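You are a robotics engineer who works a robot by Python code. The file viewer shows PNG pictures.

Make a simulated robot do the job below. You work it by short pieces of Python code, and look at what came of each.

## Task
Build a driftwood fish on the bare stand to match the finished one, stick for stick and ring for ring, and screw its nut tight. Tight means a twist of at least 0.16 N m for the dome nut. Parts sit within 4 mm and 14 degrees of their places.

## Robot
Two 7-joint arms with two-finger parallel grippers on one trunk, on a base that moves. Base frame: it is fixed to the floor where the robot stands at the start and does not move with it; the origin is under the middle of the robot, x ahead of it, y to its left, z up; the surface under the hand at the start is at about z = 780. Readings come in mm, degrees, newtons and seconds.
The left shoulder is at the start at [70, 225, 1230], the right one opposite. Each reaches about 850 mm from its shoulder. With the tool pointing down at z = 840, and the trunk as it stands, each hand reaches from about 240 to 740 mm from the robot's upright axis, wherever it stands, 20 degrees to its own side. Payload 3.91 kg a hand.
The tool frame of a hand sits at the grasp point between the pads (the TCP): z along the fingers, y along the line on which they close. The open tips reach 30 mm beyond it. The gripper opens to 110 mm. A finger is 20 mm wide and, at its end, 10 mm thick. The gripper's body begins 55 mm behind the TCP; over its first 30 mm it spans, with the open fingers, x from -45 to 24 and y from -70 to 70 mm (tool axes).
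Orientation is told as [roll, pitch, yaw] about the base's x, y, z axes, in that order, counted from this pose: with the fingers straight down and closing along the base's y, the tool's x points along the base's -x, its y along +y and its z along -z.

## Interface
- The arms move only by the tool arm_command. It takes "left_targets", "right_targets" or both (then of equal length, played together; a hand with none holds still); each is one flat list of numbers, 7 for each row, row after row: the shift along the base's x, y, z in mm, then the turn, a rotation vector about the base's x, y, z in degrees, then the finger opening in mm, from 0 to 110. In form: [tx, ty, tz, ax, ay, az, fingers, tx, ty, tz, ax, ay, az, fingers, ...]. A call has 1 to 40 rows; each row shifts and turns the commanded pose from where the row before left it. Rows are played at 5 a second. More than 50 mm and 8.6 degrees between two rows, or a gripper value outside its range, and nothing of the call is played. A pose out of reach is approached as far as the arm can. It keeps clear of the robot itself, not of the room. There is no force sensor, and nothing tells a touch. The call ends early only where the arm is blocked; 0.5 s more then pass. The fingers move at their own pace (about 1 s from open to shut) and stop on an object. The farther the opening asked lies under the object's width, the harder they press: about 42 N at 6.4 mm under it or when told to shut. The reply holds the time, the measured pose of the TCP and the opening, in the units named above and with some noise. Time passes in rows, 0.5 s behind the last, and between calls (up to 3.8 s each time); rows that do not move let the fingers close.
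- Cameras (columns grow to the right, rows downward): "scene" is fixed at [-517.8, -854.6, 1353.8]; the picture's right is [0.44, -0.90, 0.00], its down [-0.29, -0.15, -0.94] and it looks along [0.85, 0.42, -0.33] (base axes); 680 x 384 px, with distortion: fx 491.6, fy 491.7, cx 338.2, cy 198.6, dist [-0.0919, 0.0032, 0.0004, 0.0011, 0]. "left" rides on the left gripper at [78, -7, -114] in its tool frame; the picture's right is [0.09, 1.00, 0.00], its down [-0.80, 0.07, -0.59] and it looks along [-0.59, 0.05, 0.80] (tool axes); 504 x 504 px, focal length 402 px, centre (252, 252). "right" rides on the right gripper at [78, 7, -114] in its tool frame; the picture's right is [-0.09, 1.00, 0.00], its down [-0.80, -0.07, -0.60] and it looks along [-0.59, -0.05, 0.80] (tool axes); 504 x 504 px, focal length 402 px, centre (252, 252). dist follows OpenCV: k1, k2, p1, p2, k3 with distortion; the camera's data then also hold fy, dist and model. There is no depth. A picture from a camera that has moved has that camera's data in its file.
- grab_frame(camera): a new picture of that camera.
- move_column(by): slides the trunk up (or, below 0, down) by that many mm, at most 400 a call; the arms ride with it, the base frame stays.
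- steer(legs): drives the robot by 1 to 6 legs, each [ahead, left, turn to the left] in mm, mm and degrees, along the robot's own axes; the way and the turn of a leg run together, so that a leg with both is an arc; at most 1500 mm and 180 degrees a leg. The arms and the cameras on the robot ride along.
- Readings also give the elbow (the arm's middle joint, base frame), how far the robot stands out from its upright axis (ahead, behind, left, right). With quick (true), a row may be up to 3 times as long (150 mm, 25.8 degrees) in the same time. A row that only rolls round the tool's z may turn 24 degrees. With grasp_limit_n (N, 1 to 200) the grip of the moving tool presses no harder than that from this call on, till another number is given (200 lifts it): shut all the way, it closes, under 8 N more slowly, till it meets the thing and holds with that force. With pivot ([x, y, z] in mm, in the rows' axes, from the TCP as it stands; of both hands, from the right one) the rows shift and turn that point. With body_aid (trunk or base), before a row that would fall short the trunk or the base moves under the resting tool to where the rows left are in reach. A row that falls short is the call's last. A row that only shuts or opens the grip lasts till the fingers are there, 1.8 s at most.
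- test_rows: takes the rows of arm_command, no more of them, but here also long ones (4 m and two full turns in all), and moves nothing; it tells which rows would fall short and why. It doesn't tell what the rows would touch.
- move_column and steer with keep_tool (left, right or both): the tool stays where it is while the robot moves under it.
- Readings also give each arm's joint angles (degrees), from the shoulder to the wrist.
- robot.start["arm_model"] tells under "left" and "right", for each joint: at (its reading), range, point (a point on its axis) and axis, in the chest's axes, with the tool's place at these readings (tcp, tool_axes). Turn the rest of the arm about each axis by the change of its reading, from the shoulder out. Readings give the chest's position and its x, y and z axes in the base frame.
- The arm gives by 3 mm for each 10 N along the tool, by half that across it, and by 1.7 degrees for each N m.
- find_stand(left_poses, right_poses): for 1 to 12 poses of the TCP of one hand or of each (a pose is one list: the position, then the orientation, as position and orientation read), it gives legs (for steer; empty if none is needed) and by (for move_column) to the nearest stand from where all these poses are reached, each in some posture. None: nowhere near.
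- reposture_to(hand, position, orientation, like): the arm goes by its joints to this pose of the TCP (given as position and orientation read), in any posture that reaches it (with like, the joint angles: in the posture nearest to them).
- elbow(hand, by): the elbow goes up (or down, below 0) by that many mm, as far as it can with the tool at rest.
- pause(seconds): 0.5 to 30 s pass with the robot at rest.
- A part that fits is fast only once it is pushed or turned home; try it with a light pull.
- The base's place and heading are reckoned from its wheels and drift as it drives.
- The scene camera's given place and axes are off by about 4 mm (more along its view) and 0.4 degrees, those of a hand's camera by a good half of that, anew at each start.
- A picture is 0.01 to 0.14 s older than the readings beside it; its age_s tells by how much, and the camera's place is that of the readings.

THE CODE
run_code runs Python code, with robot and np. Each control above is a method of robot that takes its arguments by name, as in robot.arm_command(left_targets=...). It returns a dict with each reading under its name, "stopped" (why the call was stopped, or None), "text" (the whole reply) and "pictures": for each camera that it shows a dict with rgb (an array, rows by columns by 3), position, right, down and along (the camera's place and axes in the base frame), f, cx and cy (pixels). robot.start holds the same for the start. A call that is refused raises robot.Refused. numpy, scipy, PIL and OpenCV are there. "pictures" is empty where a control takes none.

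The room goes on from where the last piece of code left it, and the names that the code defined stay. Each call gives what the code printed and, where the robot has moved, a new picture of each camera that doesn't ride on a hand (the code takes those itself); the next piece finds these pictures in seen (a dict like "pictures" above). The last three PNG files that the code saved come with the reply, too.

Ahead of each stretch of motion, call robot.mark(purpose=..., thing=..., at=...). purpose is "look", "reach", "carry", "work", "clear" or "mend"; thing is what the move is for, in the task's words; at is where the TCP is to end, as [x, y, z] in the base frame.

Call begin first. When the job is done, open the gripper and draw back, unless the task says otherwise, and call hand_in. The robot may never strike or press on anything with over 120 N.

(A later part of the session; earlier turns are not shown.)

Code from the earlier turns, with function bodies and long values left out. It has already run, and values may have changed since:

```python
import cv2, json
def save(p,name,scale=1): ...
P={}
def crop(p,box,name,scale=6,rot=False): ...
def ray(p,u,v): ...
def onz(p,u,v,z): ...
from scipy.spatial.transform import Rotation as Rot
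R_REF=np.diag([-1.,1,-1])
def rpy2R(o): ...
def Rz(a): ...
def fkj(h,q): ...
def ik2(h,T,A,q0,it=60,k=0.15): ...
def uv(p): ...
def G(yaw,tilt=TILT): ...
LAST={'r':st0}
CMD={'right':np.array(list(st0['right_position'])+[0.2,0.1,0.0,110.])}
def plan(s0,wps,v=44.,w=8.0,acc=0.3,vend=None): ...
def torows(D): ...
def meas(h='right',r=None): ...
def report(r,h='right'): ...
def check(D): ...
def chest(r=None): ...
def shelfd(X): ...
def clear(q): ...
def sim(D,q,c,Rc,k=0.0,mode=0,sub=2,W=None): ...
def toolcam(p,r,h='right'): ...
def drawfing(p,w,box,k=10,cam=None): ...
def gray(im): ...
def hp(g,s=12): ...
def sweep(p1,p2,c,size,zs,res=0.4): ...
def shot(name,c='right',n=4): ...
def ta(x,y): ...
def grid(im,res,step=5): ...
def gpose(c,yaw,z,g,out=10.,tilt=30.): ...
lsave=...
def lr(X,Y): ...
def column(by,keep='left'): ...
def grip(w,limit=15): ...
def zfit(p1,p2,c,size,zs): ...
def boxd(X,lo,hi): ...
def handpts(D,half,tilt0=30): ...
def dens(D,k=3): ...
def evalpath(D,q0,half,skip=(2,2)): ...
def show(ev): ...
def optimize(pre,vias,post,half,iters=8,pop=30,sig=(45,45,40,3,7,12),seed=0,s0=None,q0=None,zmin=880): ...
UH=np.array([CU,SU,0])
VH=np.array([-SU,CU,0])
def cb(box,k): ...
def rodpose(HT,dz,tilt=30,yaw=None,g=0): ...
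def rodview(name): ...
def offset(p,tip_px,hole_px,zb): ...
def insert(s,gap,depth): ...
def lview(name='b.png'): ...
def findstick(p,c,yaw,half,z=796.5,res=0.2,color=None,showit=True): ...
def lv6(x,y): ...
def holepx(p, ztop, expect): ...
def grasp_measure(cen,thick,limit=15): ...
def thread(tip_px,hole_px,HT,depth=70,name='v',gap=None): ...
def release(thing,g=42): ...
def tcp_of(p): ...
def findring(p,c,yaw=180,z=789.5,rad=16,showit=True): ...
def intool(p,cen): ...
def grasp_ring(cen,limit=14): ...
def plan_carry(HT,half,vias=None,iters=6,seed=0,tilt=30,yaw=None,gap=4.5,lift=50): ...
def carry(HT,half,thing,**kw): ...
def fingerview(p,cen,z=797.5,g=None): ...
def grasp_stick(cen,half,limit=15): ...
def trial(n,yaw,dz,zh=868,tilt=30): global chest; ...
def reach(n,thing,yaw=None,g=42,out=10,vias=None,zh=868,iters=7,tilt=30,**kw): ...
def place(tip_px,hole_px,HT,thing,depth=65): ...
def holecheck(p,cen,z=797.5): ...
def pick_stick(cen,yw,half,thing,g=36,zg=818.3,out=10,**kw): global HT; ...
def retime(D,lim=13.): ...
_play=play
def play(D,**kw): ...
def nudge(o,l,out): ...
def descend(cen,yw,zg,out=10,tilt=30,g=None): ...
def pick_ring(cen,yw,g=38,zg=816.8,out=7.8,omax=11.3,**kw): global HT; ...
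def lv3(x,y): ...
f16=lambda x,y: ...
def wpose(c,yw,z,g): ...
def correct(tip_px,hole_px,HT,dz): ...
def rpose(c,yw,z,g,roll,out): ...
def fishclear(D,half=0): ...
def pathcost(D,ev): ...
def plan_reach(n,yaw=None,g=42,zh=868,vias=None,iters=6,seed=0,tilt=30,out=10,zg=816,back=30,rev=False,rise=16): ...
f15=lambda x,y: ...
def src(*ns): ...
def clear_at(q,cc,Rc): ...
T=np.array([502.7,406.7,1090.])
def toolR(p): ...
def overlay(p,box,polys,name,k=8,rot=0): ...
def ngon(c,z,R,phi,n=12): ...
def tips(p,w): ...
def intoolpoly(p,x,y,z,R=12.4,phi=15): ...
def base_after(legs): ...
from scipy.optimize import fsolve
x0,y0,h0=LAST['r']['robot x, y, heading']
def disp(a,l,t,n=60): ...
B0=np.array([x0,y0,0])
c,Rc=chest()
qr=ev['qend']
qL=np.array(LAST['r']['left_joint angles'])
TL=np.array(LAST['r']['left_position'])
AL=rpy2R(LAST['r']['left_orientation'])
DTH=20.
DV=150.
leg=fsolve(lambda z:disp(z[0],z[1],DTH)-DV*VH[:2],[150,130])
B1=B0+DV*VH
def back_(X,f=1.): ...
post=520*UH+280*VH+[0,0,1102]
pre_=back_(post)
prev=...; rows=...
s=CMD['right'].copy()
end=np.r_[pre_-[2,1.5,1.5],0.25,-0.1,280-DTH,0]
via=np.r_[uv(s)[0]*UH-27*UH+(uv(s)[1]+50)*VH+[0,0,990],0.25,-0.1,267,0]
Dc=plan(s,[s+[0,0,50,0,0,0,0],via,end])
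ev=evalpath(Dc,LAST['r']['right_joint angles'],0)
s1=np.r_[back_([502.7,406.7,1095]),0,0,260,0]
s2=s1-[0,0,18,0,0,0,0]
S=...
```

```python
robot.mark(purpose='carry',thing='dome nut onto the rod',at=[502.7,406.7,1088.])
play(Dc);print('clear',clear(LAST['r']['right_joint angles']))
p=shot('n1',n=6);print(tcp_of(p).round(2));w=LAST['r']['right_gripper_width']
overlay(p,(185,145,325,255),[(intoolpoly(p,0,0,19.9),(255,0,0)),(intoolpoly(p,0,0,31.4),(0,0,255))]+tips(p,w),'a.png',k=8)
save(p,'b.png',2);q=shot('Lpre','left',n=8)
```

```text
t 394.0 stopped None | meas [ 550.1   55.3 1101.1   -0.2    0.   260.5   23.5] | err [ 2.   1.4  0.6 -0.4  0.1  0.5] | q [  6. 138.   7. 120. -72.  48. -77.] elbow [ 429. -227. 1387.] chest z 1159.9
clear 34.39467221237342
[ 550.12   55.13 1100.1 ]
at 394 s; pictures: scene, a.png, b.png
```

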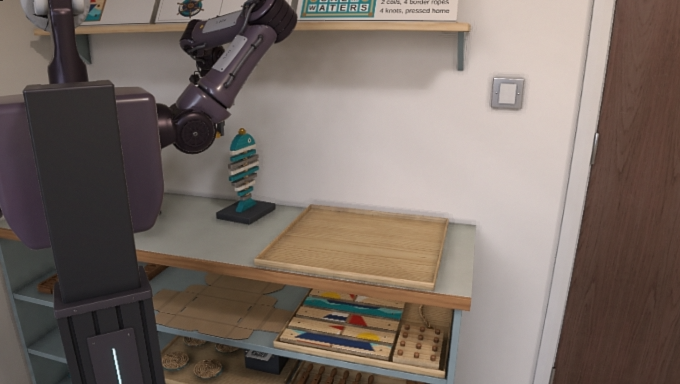

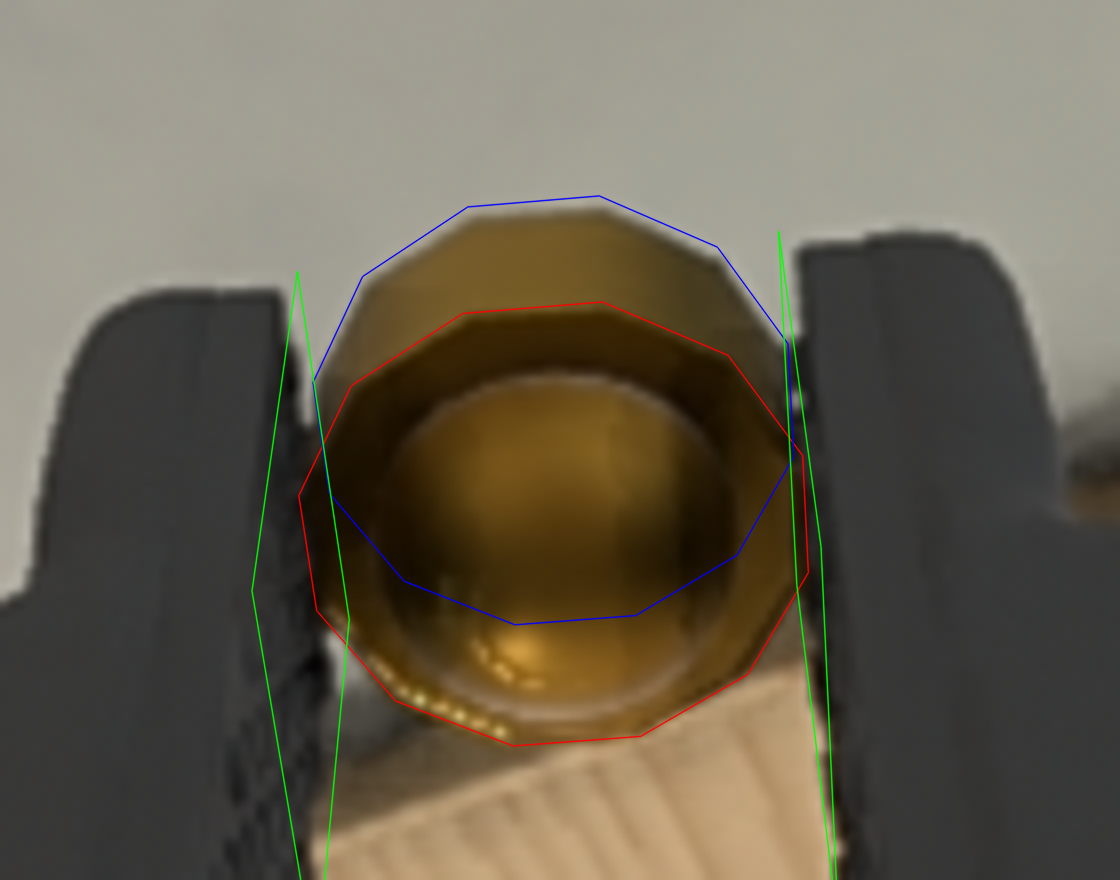

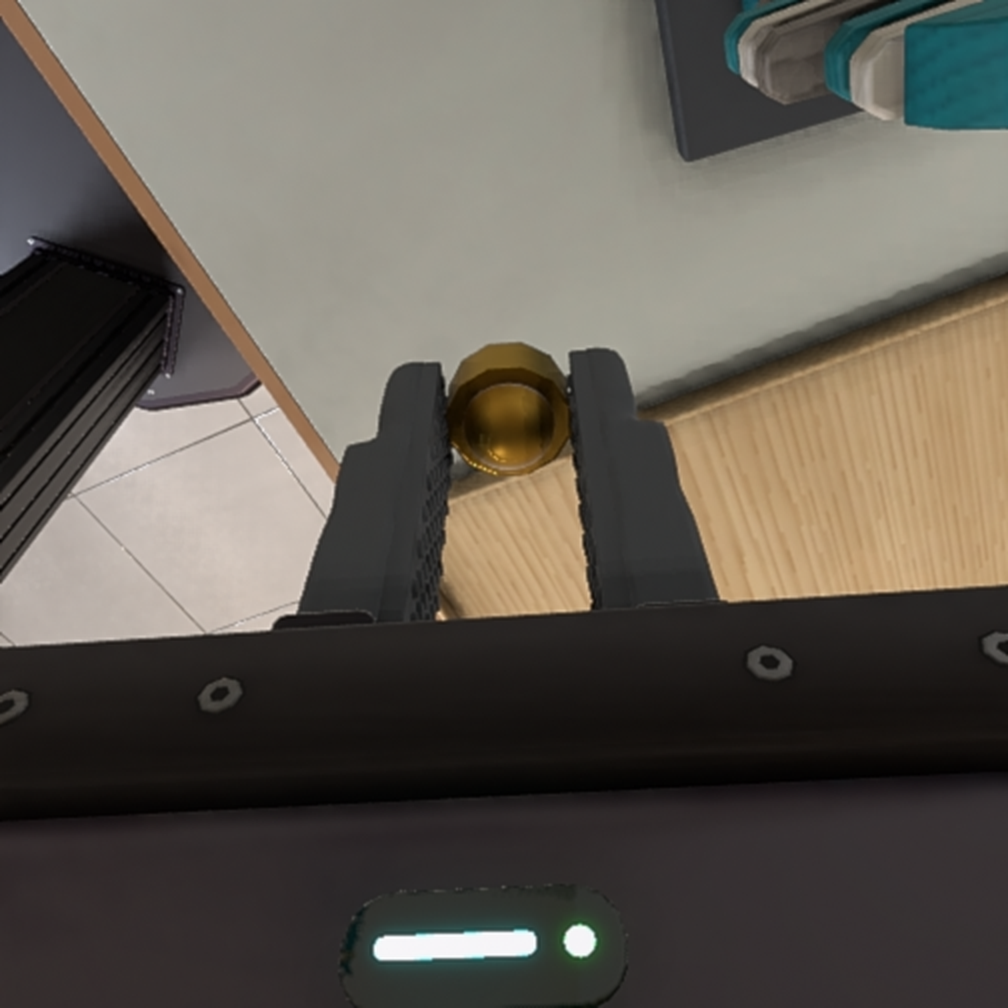

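```python
before=meas();b0=np.array(LAST['r']['robot x, y, heading'])
r=robot.steer(legs=[[float(leg[0]),float(leg[1]),DTH]],keep_tool='left');LAST['r']=r;print(r['text'])
b1=np.array(r['robot x, y, heading']);dth=b1[2]-b0[2]
s=CMD['right'].copy();s[:3]=np.r_[b1[:2],0]+Rz(dth)@(s[:3]-np.r_[b0[:2],0]);s[5]+=dth;CMD['right']=s;report(r)
p=shot('n2',n=6);q=shot('n2l','left',n=8);save(p,'a.png',2);lsave(q,'b.png');print(tcp_of(p).round(1),uv(tcp_of(p)).round(1),clear(r['right_joint angles']))
```

```text
t: 400.3
left_position: [341.2, 427.4, 939.0]
left_orientation: [-89.8, 0.2, 86.2]
left_gripper_width: 109.9
left_joint angles: [66.2, 22.6, -106.9, 102.9, 22.0, -1.8, 152.9]
left_elbow: [-189.7, 498.2, 1040.9]
right_position: [474.9, 336.2, 1101.0]
right_orientation: [-0.2, 0.0, -81.9]
right_gripper_width: 23.5
right_joint angles: [5.8, 138.5, 7.5, 119.6, -71.8, 47.6, -76.8]
right_elbow: [445.2, 28.9, 1387.9]
trunk travel left (down, up): [-655.0, 285.0]
robot x, y, heading: [24.9, 93.3, 72.6]
stands out: [466.0, 265.0, 388.0, 502.0]
chest position: [26.5, 94.1, 1159.9]
chest axes: [[0.2963, 0.9551, -0.0033], [-0.9551, 0.2963, 0.0014], [0.0023, 0.0027, 1.0]]
stopped in leg 1: the robot was blocked (the scanner: something stands in the base's way); the commanded pose is now the measured one
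t 400.3 stopped stopped in leg 1: the robot was blocked (the scanner: something stands in the base's way); the commanded pose is now the measured one | meas [ 474.9  336.2 1101.    -0.2    0.   278.1   23.5] | err [-1.5  2.1  0.5 -0.4  0.1  0.4] | q [  6. 138.   8. 120. -72.  48. -77.] elbow [ 445.   29. 1388.] chest z 1159.9
[ 477.2  335.2 1101.1] [530.3 242.6] 50.35554047746396
at 400 s; pictures: scene, a.png, b.png
```

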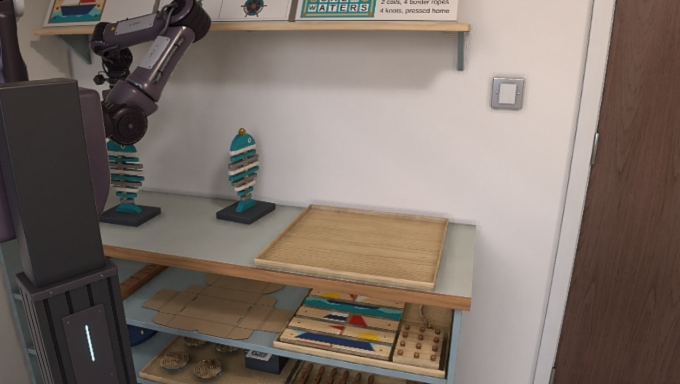

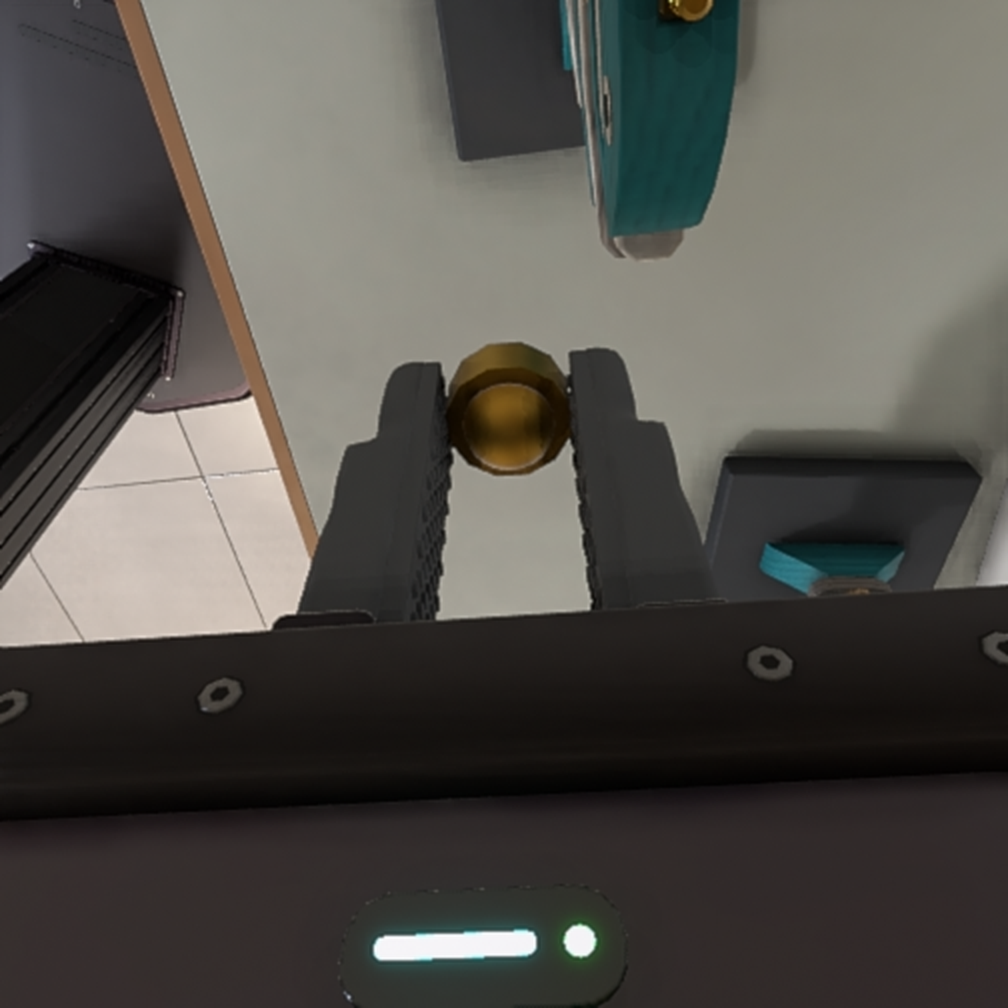

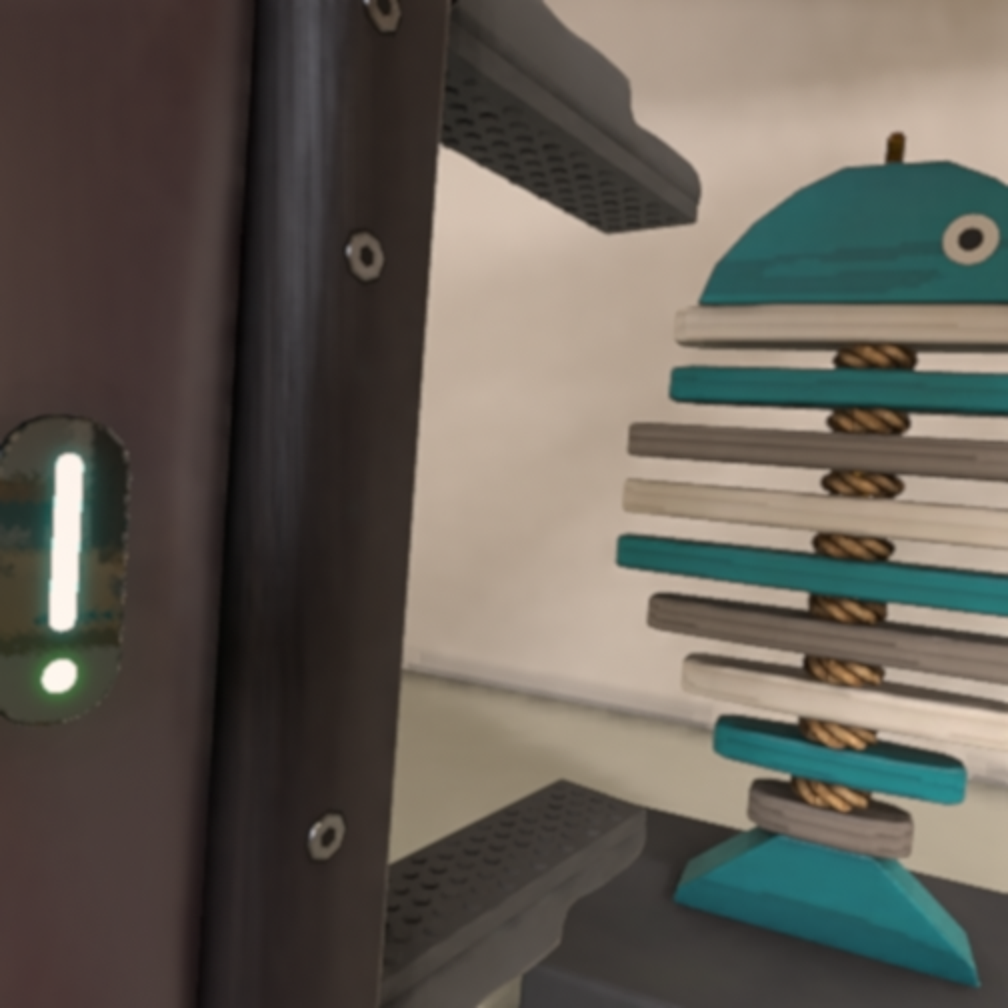

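```python
CMD['right']=np.r_[meas()[:6],0]
p=P['n2'];q=P['n2l']
crop(p,(314,0,374,40),'a.png',16)
im=np.rot90(q['rgb'].astype(np.uint8),-1);crop(im,(425,50,475,95),'b.png',20)
im=np.rot90(P['Lpre']['rgb'].astype(np.uint8),-1);crop(im,(425,50,475,95),'c.png',20)
X=onz(p,344,2,1058);print(X,uv(X))
s1=np.r_[X[:2],1095,0,0,280,0];s2=s1-[0,0,18,0,0,0,0]
D=plan(CMD['right'],[s1,s2]);ev=evalpath(D,LAST['r']['right_joint angles'],0);print(ev['Q'].round(),[round(clear(q_)) for q_ in ev['Q']])
S=np.array([s2-[0,0,0,0,0,a,0] for a in np.linspace(0,240,7)[1:]]+[s2-[0,0,0,0,0,a,0] for a in np.linspace(240,-80,9)[1:]])
print('right:',robot.test_rows(right_targets=torows(np.vstack([D,S])))['text'][:400])
```

```text
[ 503.43204923  403.0751385  1058.        ] [568.45664271 304.58240401]
[[  6. 138.   8. 120. -72.  48. -77.]
 [  3. 139.   8. 117. -71.  48. -77.]
 [ -1. 141.   9. 114. -69.  48. -78.]
 [ -6. 143.  11. 109. -68.  48. -79.]
 [-11. 144.  12. 104. -66.  49. -80.]
 [-13. 143.  12. 105. -65.  47. -79.]
 [-13. 143.  12. 106. -64.  46. -78.]] [50, 47, 41, 32, 26, 35, 38]
right: every row is in reach
at 400 s; pictures: scene, a.png, b.png, c.png
```

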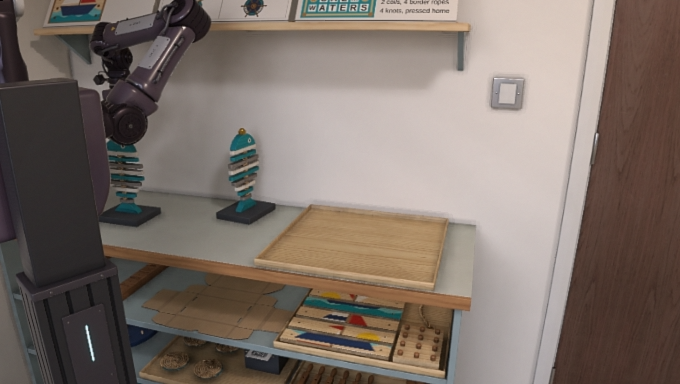

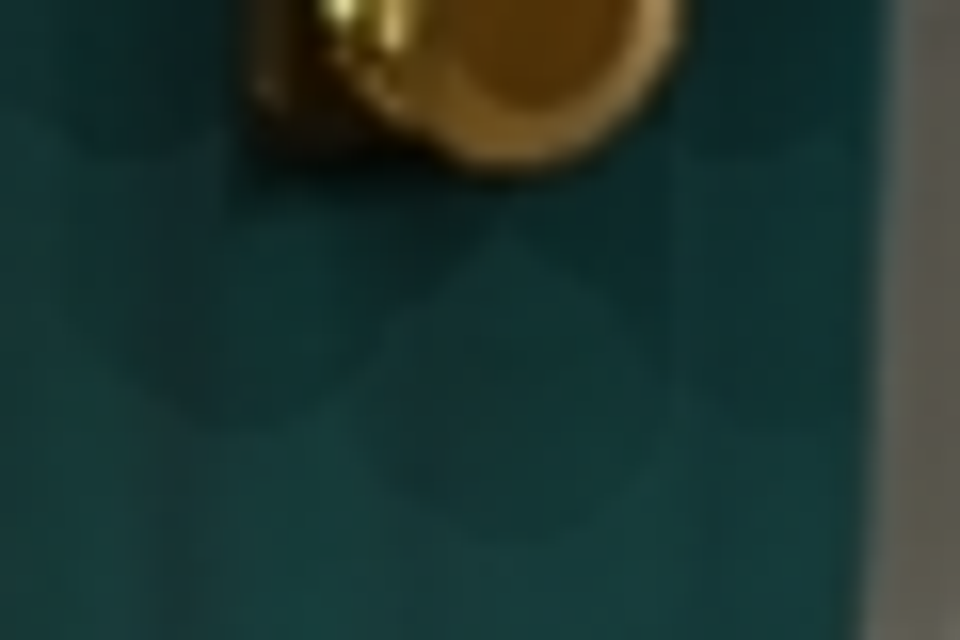

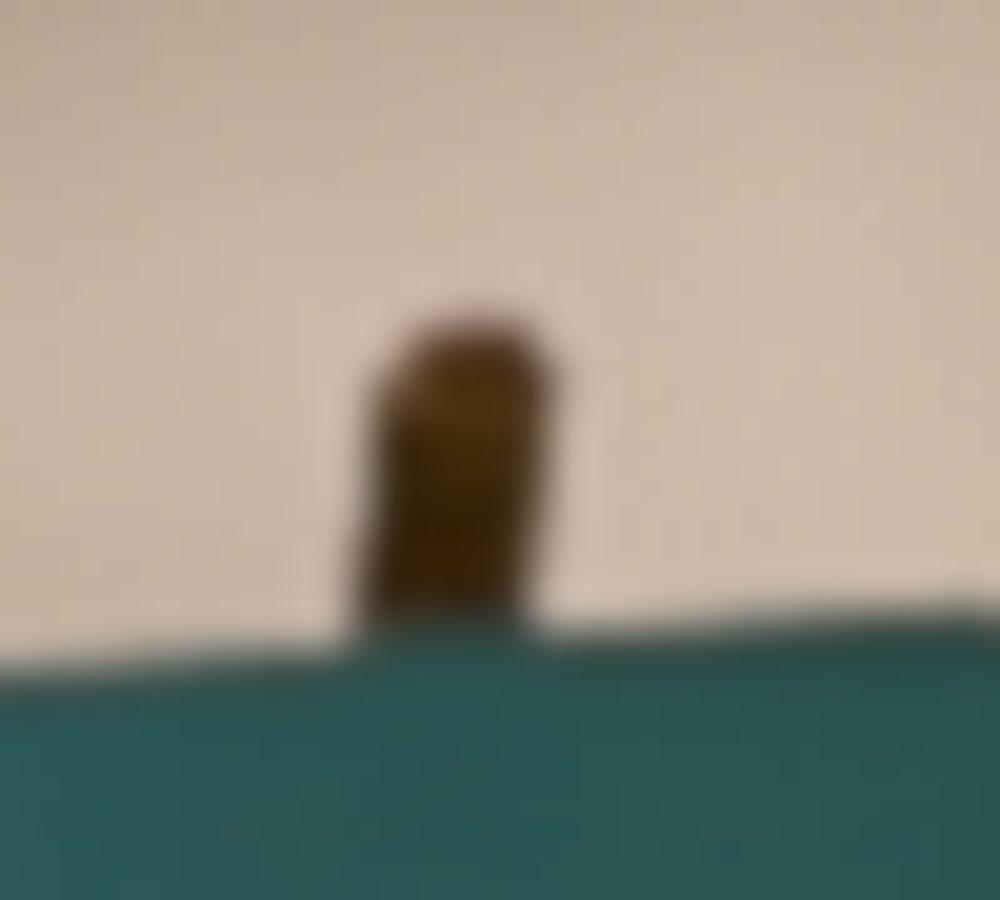

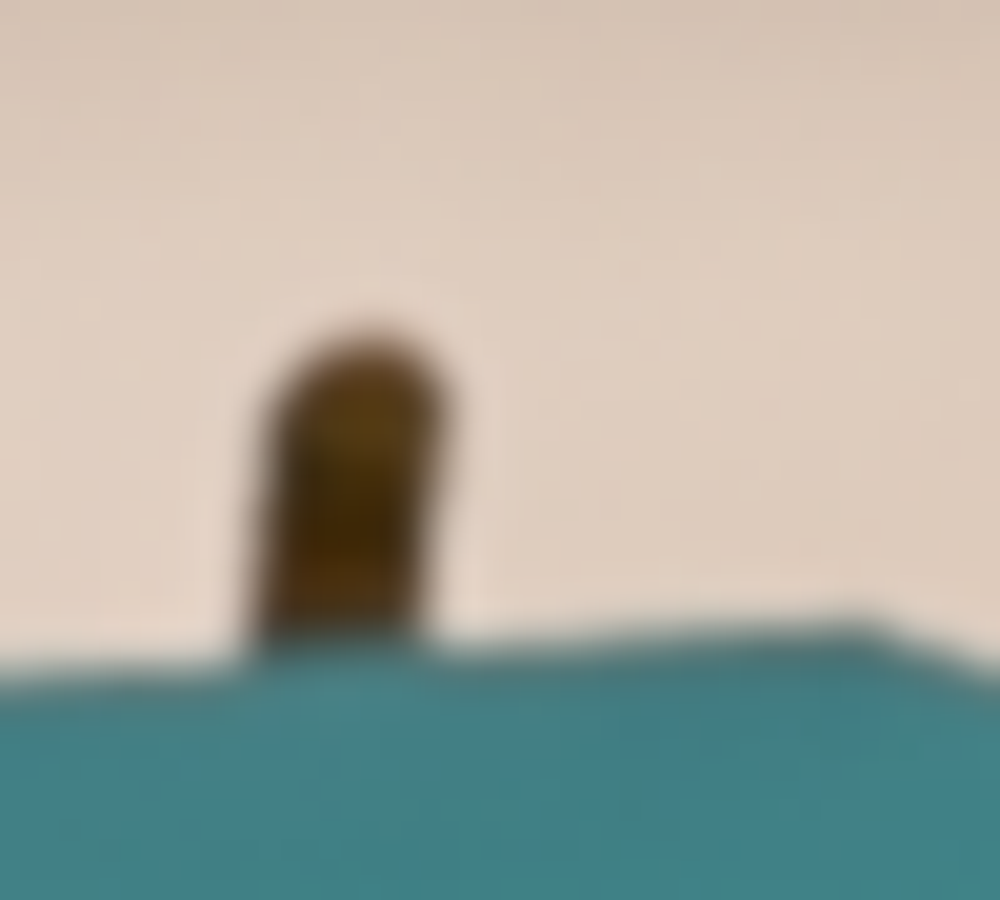

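```python
X=onz(P['n2'],347.2,1.0,1058);print(X,uv(X));RODN=X.copy()
tg=np.r_[X-15*VH+[0,0,37.5]-[1,0.5,0],0.0,0,280,0]
D=plan(CMD['right'],[tg],v=30,acc=0.35,vend=0.2);print(check(D),len(D));play(D)
p=shot('n3',n=6);q=shot('n3l','left',n=8)
def tilt_of(p): return Rot.from_matrix(toolR(p)@R_REF.T).as_euler('xyz',degrees=True).round(2)
print(tcp_of(p).round(2),uv(tcp_of(p)).round(2),tilt_of(p),'cmd',CMD['right'].round(2),clear(LAST['r']['right_joint angles']))
w=LAST['r']['right_gripper_width']
overlay(p,(185,125,325,245),[(intoolpoly(p,0,0,19.9),(255,0,0)),(intoolpoly(p,0,0,31.4),(0,0,255)),(ngon(X,1058,2,0),(0,255,0))],'a.png',k=8)
def lcrop(q,name='b.png',box=(404,0,504,100),k=10): crop(np.rot90(q['rgb'].astype(np.uint8),-1),box,name,k)
lcrop(q)
```

```text
[ 504.43806749  403.41002627 1058.        ] [569.50684354 304.72835179]
ok 7
t 401.7 stopped None | meas [ 506.9  388.1 1095.1    0.2    0.   280.2   23.5] | err [ 0.7 -0.1 -0.4  0.2  0.   0.2] | q [ -8. 141.  12. 107. -70.  46. -82.] elbow [ 455.   85. 1389.] chest z 1159.4
[ 507.71  387.59 1095.64] [569.84 288.58] [  0.16  -0.09 -79.78] cmd [ 506.17  388.16 1095.5     0.      0.    280.      0.  ] 26.82467508038809
at 402 s; pictures: scene, a.png, b.png
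```

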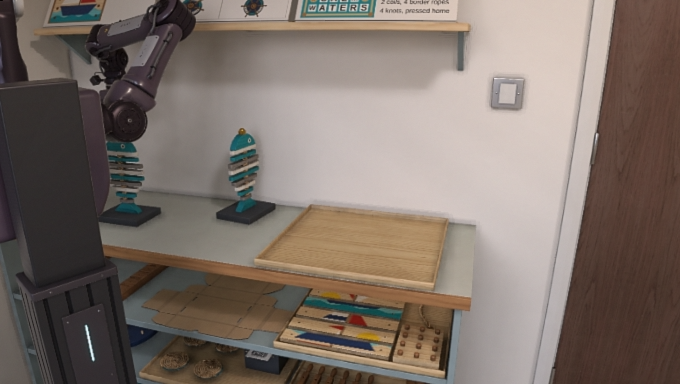

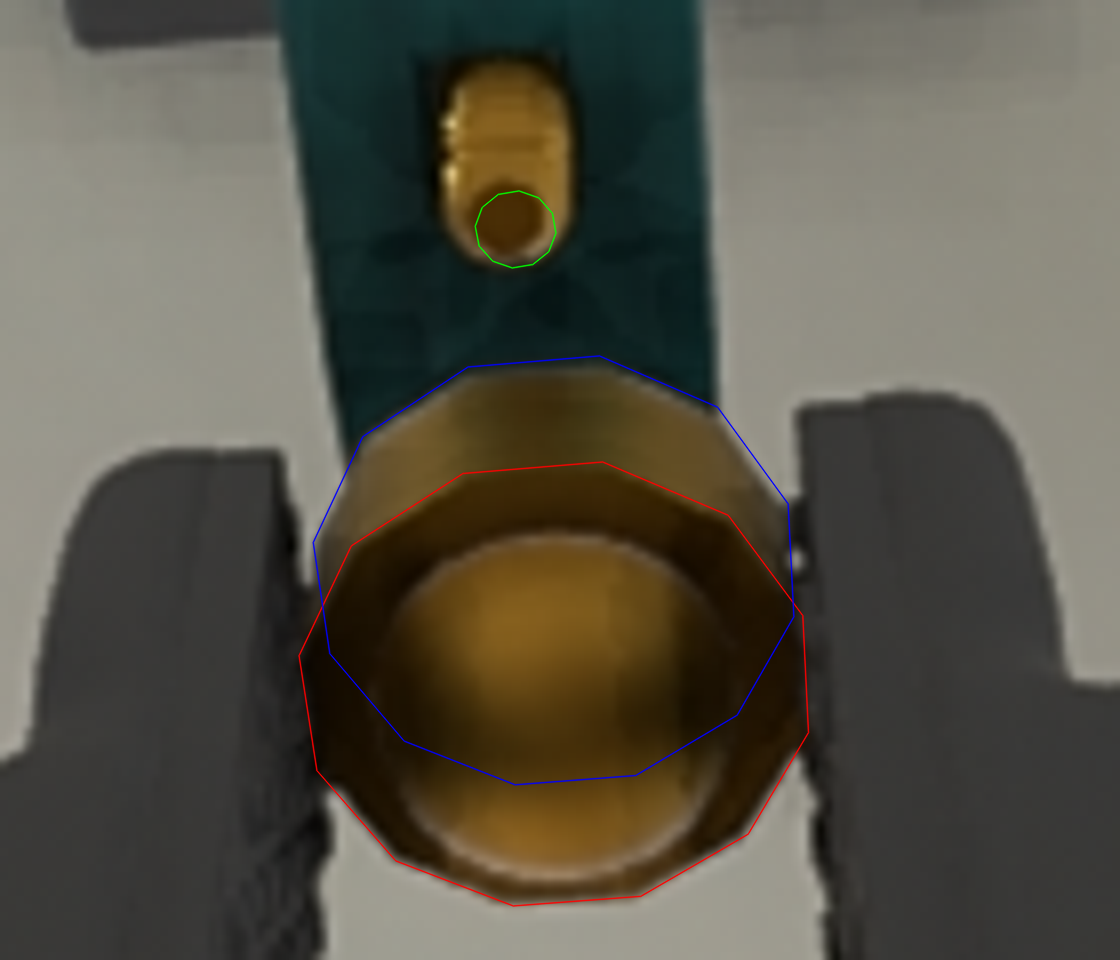

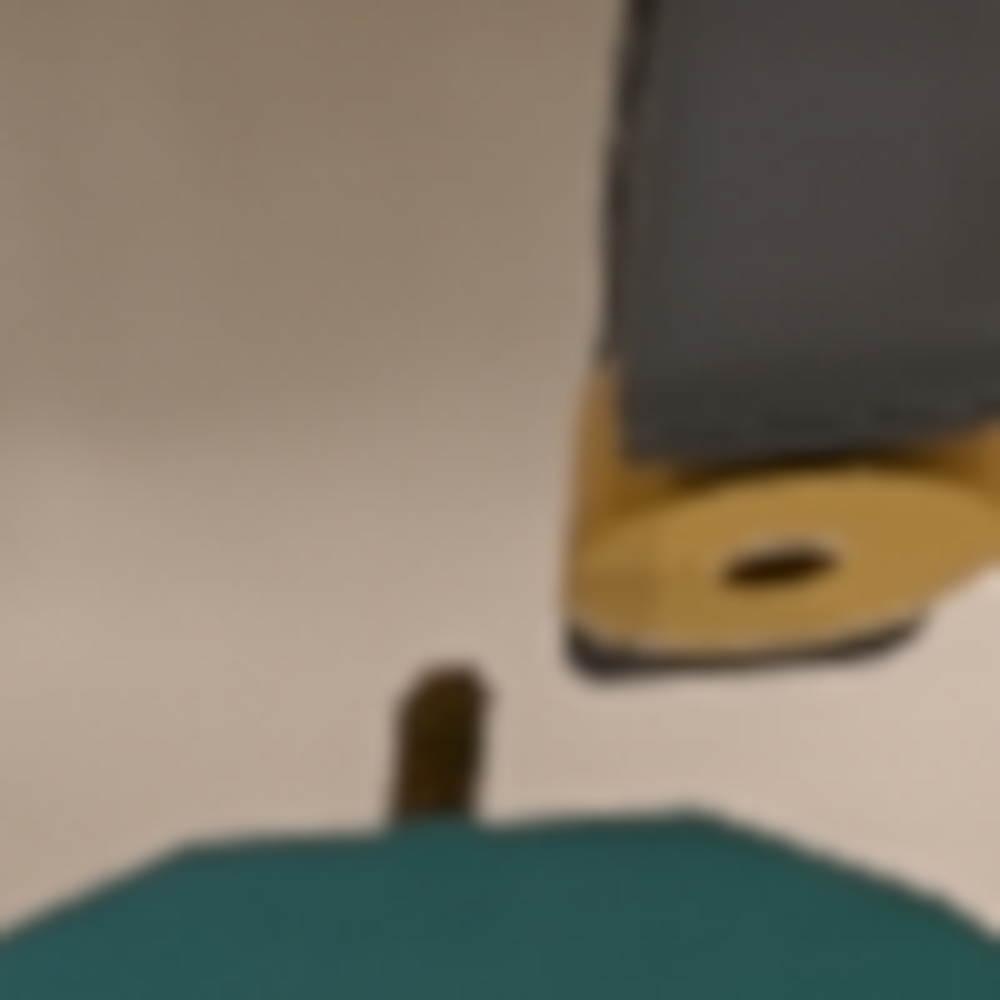

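```python
def lpt(q,x,y,u0=569.5,box=(404,0),k=10):
    j=box[0]+x/k-0.5;i=box[1]+y/k-0.5
    o,d=ray(q,i,503-j);t=(u0-o@UH)/(d@UH);X=o+t*d;return np.array([X@UH,X@VH,X[2]])
q=P['n3l'];p=P['n3']
b=lpt(q,781,565);t=lpt(q,451,678);print('bore',b.round(2),'tip',t.round(2),'diff',(t-b).round(2))
print('head top near edge',lpt(q,440,825,u0=569.5-11).round(2),'nut left edge',lpt(q,565,600).round(2))
print('finger corners near',lpt(q,628,462,u0=569.5-13).round(2),'far',lpt(q,570,670,u0=569.5+18).round(2),lpt(q,922,635,u0=569.5+18).round(2))
T_=tcp_of(p);R_=toolR(p);nb=T_+R_@[0,0,31.2];print('nut bottom',uv(nb).round(2),nb[2].round(2))
zt=nb[2]+(t-b)[2];X=onz(p,248.4,151.9,zt);print('tip by right cam',uv(X).round(2),zt.round(2),'diff',(uv(X)-uv(nb)).round(2))
```

```text
bore [ 569.5   283.43 1065.43] tip [ 569.5   301.43 1060.06] diff [ 0.   18.01 -5.37]
head top near edge [ 558.5   301.62 1046.9 ] nut left edge [ 569.5   295.32 1064.38]
finger corners near [ 556.5   293.36 1066.96] far [ 587.5   293.61 1067.02] [ 587.5   273.13 1067.54]
nut bottom [569.93 288.53] 1064.44
tip by right cam [569.4  305.72] 1059.08 diff [-0.53 17.19]
at 402 s; pictures: none, as the robot has not moved
```

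```python
s=CMD['right'].copy();tg=s+np.r_[17.7*VH-0.5*UH+[0,0,-2.5],-0.1,0.05,0,0]
mid=s+np.r_[12*VH-0.3*UH+[0,0,-0.5],0,0,0,0]
D=plan(s,[mid,tg],v=10,acc=0.5,vend=0.3);print(len(D));_play(D)
p=shot('n4',n=6);q=shot('n4l','left',n=8)
print(tcp_of(p).round(2),uv(tcp_of(p)).round(2),tilt_of(p),'cmd',CMD['right'].round(2))
overlay(p,(185,125,325,245),[(intoolpoly(p,0,0,19.9),(255,0,0)),(intoolpoly(p,0,0,31.4),(0,0,255))],'a.png',k=8)
lcrop(q)
```

```text
6
t 403.0 stopped None | meas [ 503.1  404.9 1093.     0.2    0.1  280.2   23.5] | err [ 0.6 -0.6  0.   0.3  0.   0.2] | q [-12. 142.  14. 105. -69.  47. -81.] elbow [ 452.  102. 1392.] chest z 1159.4
[ 504.32  403.48 1093.5 ] [569.41 304.82] [  0.34  -0.08 -79.81] cmd [ 502.45  405.47 1093.     -0.1     0.05  280.      0.  ]
at 403 s; pictures: scene, a.png, b.png
```

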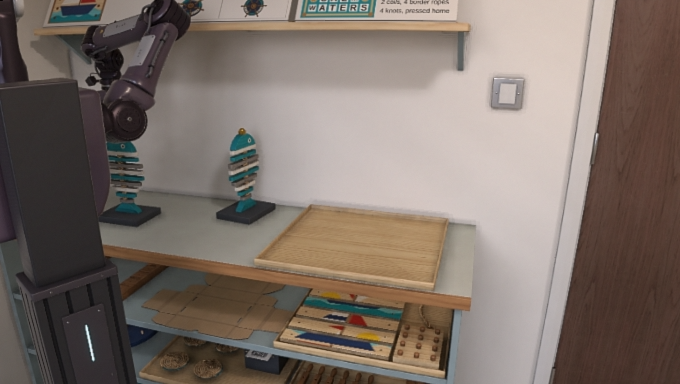

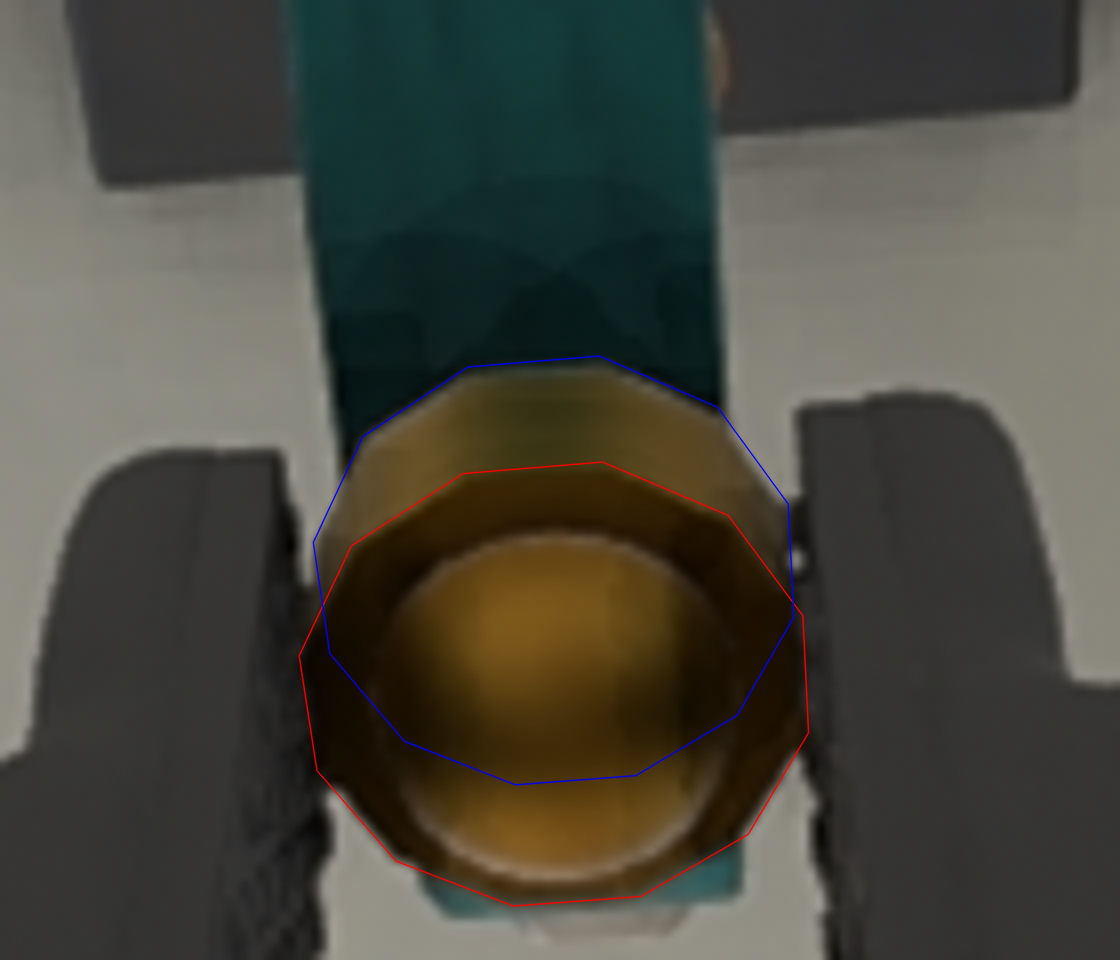

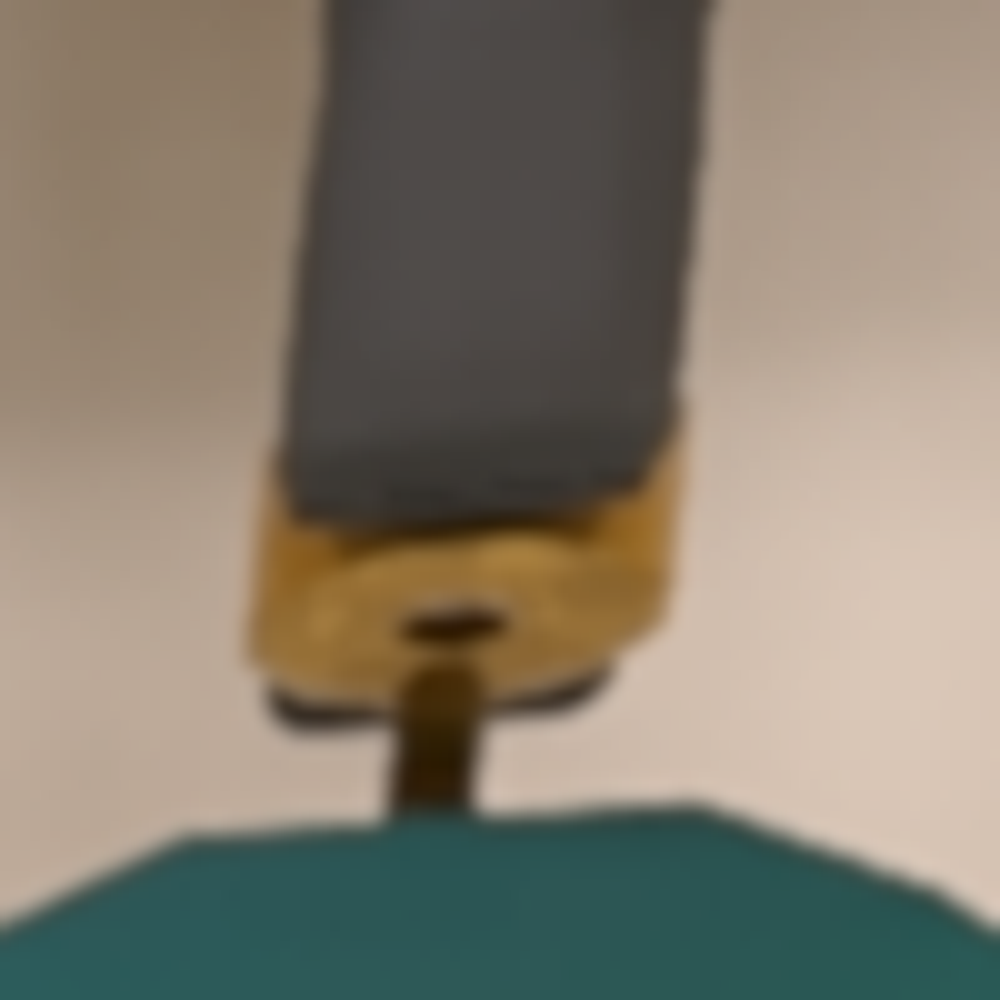

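```python
s=CMD['right'].copy();tg=s+np.r_[0.5*VH+[0,0,-5.5],0,0,0,0]
D=np.array([s,s+np.r_[0.5*VH+[0,0,-1.5],0,0,0,0],s+np.r_[0.5*VH+[0,0,-3.5],0,0,0,0],tg]);_play(D)
def look2(n,nn=6):
    p=shot(n,n=nn);q=shot(n+'l','left',n=8)
    print('tcp uv',uv(tcp_of(p)).round(2),'z %.2f'%tcp_of(p)[2],'rpy',tilt_of(p),'| cmd uv',uv(CMD['right']).round(2),CMD['right'][2:].round(2),'w',LAST['r']['right_gripper_width'])
    overlay(p,(185,125,325,245),[(intoolpoly(p,0,0,19.9),(255,0,0)),(intoolpoly(p,0,0,31.4),(0,0,255))],'a.png',k=6)
    lcrop(q,box=(404,10,504,110));return p,q
p,q=look2('n5')
```

```text
t 403.9 stopped None | meas [ 503.4  404.5 1087.9    0.2    0.1  280.2   23.5] | err [ 1.  -1.5  0.4  0.3  0.   0.2] | q [-12. 142.  14. 105. -68.  46. -80.] elbow [ 453.  105. 1389.] chest z 1159.4
tcp uv [568.54 307.16] z 1087.81 rpy [  0.16  -0.07 -79.83] | cmd uv [567.93 307.62] [1087.5    -0.1     0.05  280.      0.  ] w 23.5
at 404 s; pictures: scene, a.png, b.png
```

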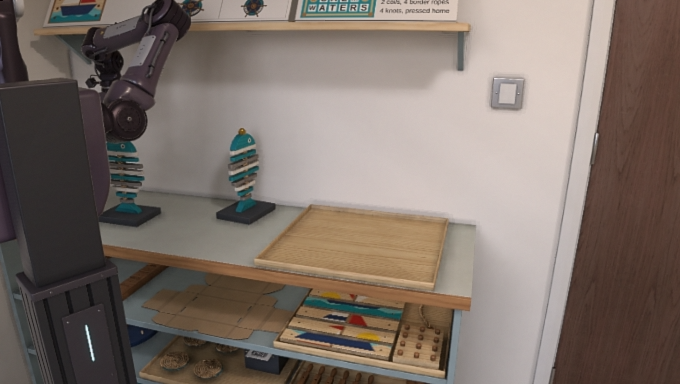

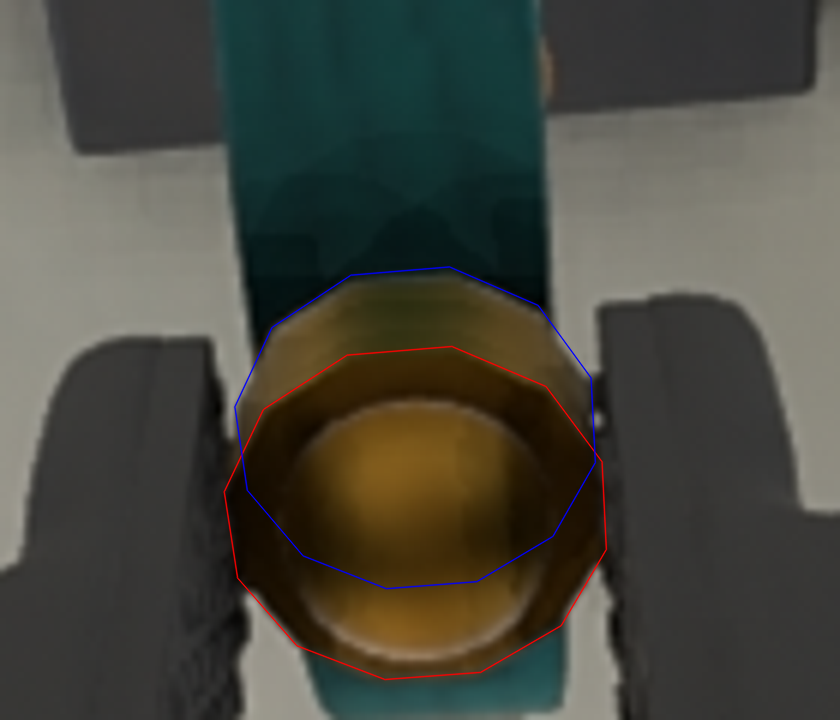

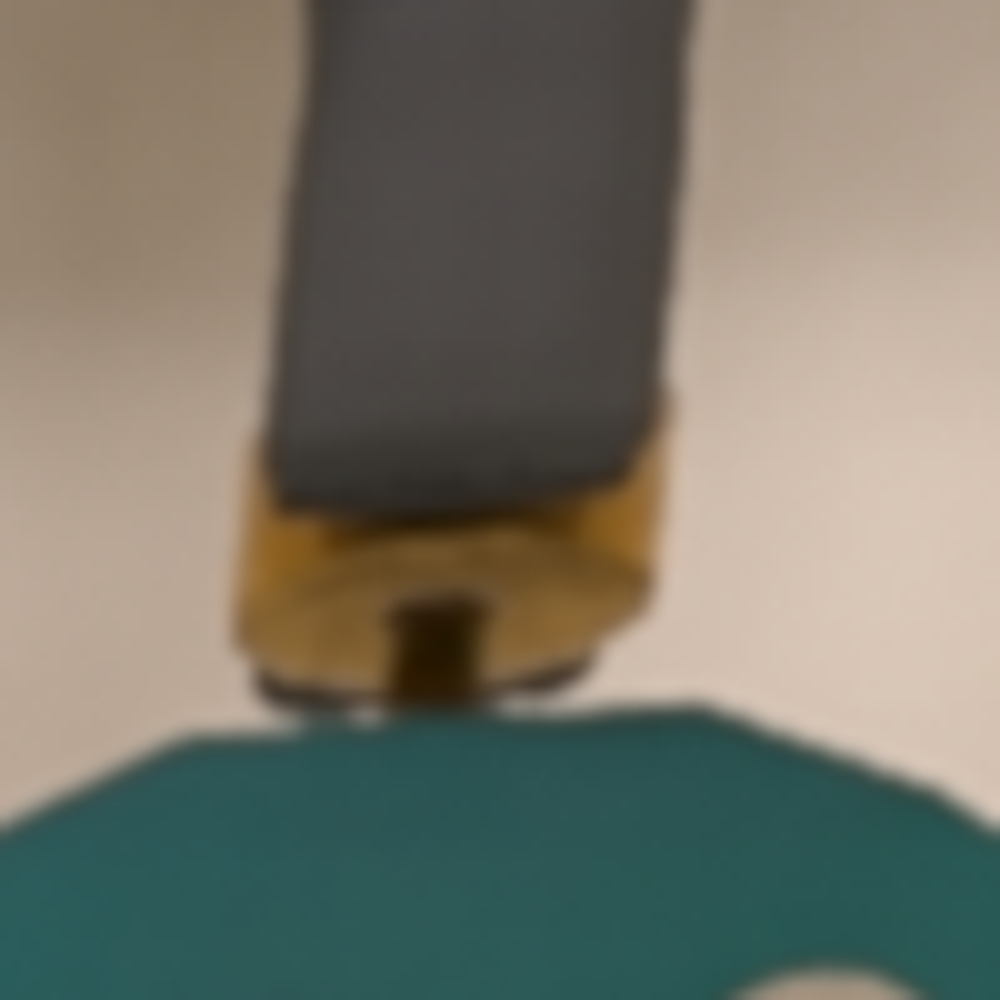

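```python
def lrot(q): return np.ascontiguousarray(np.rot90(q['rgb'],-1)).astype(np.float32)
def track(q0,q1,box,init=(0,0),mode=cv2.MOTION_TRANSLATION):
    a=lrot(q0).mean(2);b=lrot(q1).mean(2);x0_,y0_,x1_,y1_=box
    W=np.array([[1,0,x0_+init[0]],[0,1,y0_+init[1]]],np.float32)
    cc_,W=cv2.findTransformECC(a[y0_:y1_,x0_:x1_].copy(),b,W,mode,(3,100,1e-6),None,1)
    return np.round([W[0,2]-x0_,W[1,2]-y0_],2),round(cc_,3)
FING=(425,40,478,66);EYE=(466,102,503,138);TAIL=(335,405,490,490)
s=CMD['right'].copy();D=np.array([s,s-[0,0,1.5,0,0,0,0],s-[0,0,3,0,0,0,0]]);_play(D)
p,q=look2('n6')
print('finger',track(P['n5l'],q,FING,(0,3)),'eye',track(P['n5l'],q,EYE),'tail',track(P['n5l'],q,TAIL))
print('before: eye',track(P['n4l'],P['n5l'],EYE),'tail',track(P['n4l'],P['n5l'],TAIL),'finger',track(P['n5l'],P['n4l'],FING,(1,-8)))
```

```text
t 404.7 stopped None | meas [ 502.4  405.6 1085.4    0.2    0.1  280.2   23.5] | err [ 0.  -0.4  0.9  0.3  0.   0.2] | q [-12. 141.  14. 106. -68.  46. -80.] elbow [ 453.  104. 1388.] chest z 1159.4
tcp uv [569.04 307.45] z 1084.96 rpy [  0.18  -0.04 -79.81] | cmd uv [567.93 307.62] [1084.5    -0.1     0.05  280.      0.  ] w 23.5
finger (array([-1.11,  5.2 ], dtype=float32), 0.997) eye (array([-0.09, -0.01], dtype=float32), 0.999) tail (array([-0.07, -0.05], dtype=float32), 1.0)
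before: eye (array([0.05, 0.03], dtype=float32), 1.0) tail (array([0.05, 0.05], dtype=float32), 1.0) finger (array([  1.6 , -10.25], dtype=float32), 0.99)
at 405 s; pictures: scene, a.png, b.png
```

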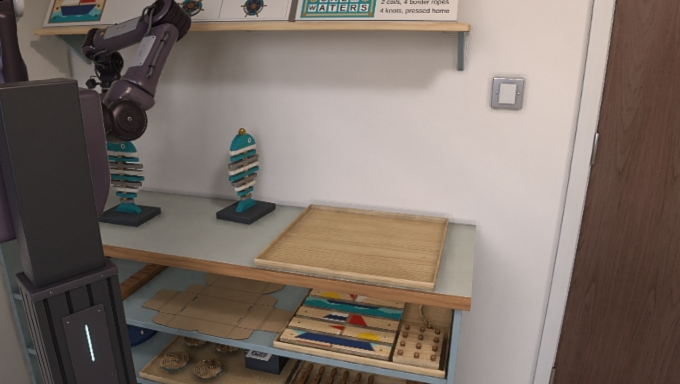

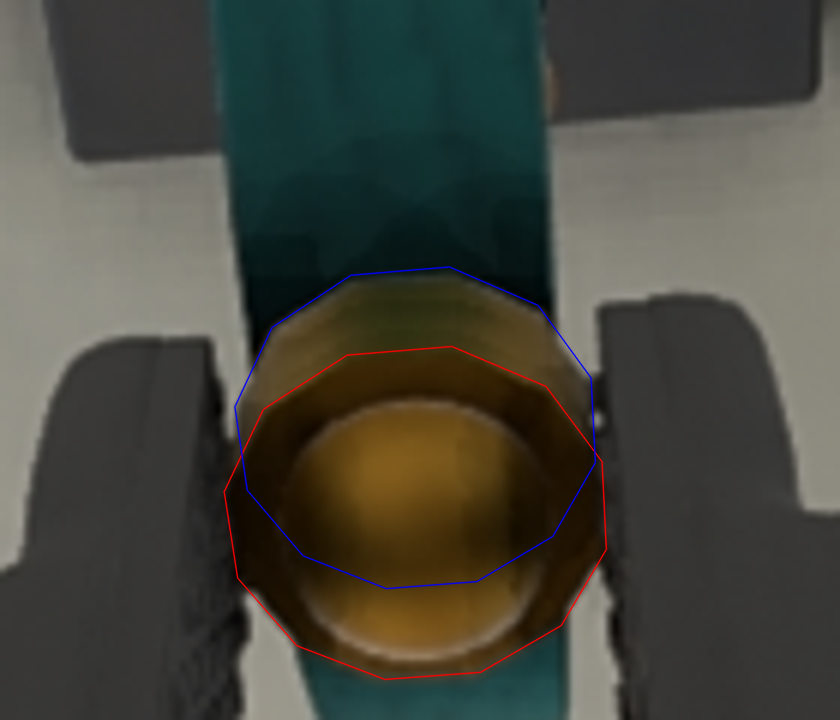

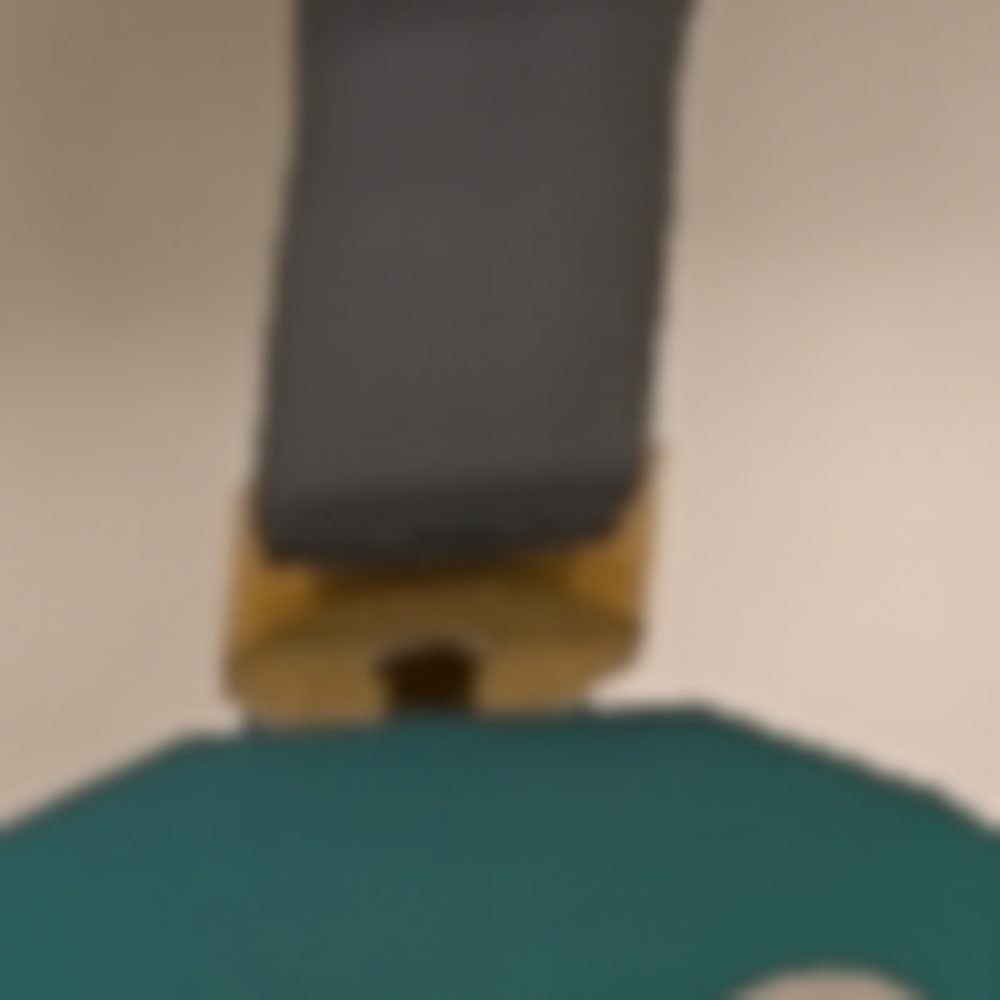

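```python
s=CMD['right'].copy();d=np.r_[-0.4*VH+[0,0,-3],0,0,0,0];D=np.array([s,s+d/2,s+d]);_play(D)
p,q=look2('n7')
print('finger',track(P['n5l'],q,FING,(-1,8)),'eye',track(P['n5l'],q,EYE),'tail',track(P['n5l'],q,TAIL))
```

```text
t 405.8 stopped None | meas [ 501.3  405.1 1083.     0.2    0.1  280.1   23.6] | err [-1.1 -0.5  1.5  0.3  0.   0.1] | q [-12. 141.  14. 106. -68.  46. -80.] elbow [ 456.  104. 1386.] chest z 1159.9
tcp uv [568.31 307.75] z 1082.78 rpy [  0.18   0.09 -79.76] | cmd uv [567.93 307.22] [1081.5    -0.1     0.05  280.      0.  ] w 23.6
finger (array([-0.55,  7.38], dtype=float32), 0.996) eye (array([0.04, 0.31], dtype=float32), 0.999) tail (array([ 0.07, -0.09], dtype=float32), 1.0)
at 406 s; pictures: scene, a.png, b.png
```

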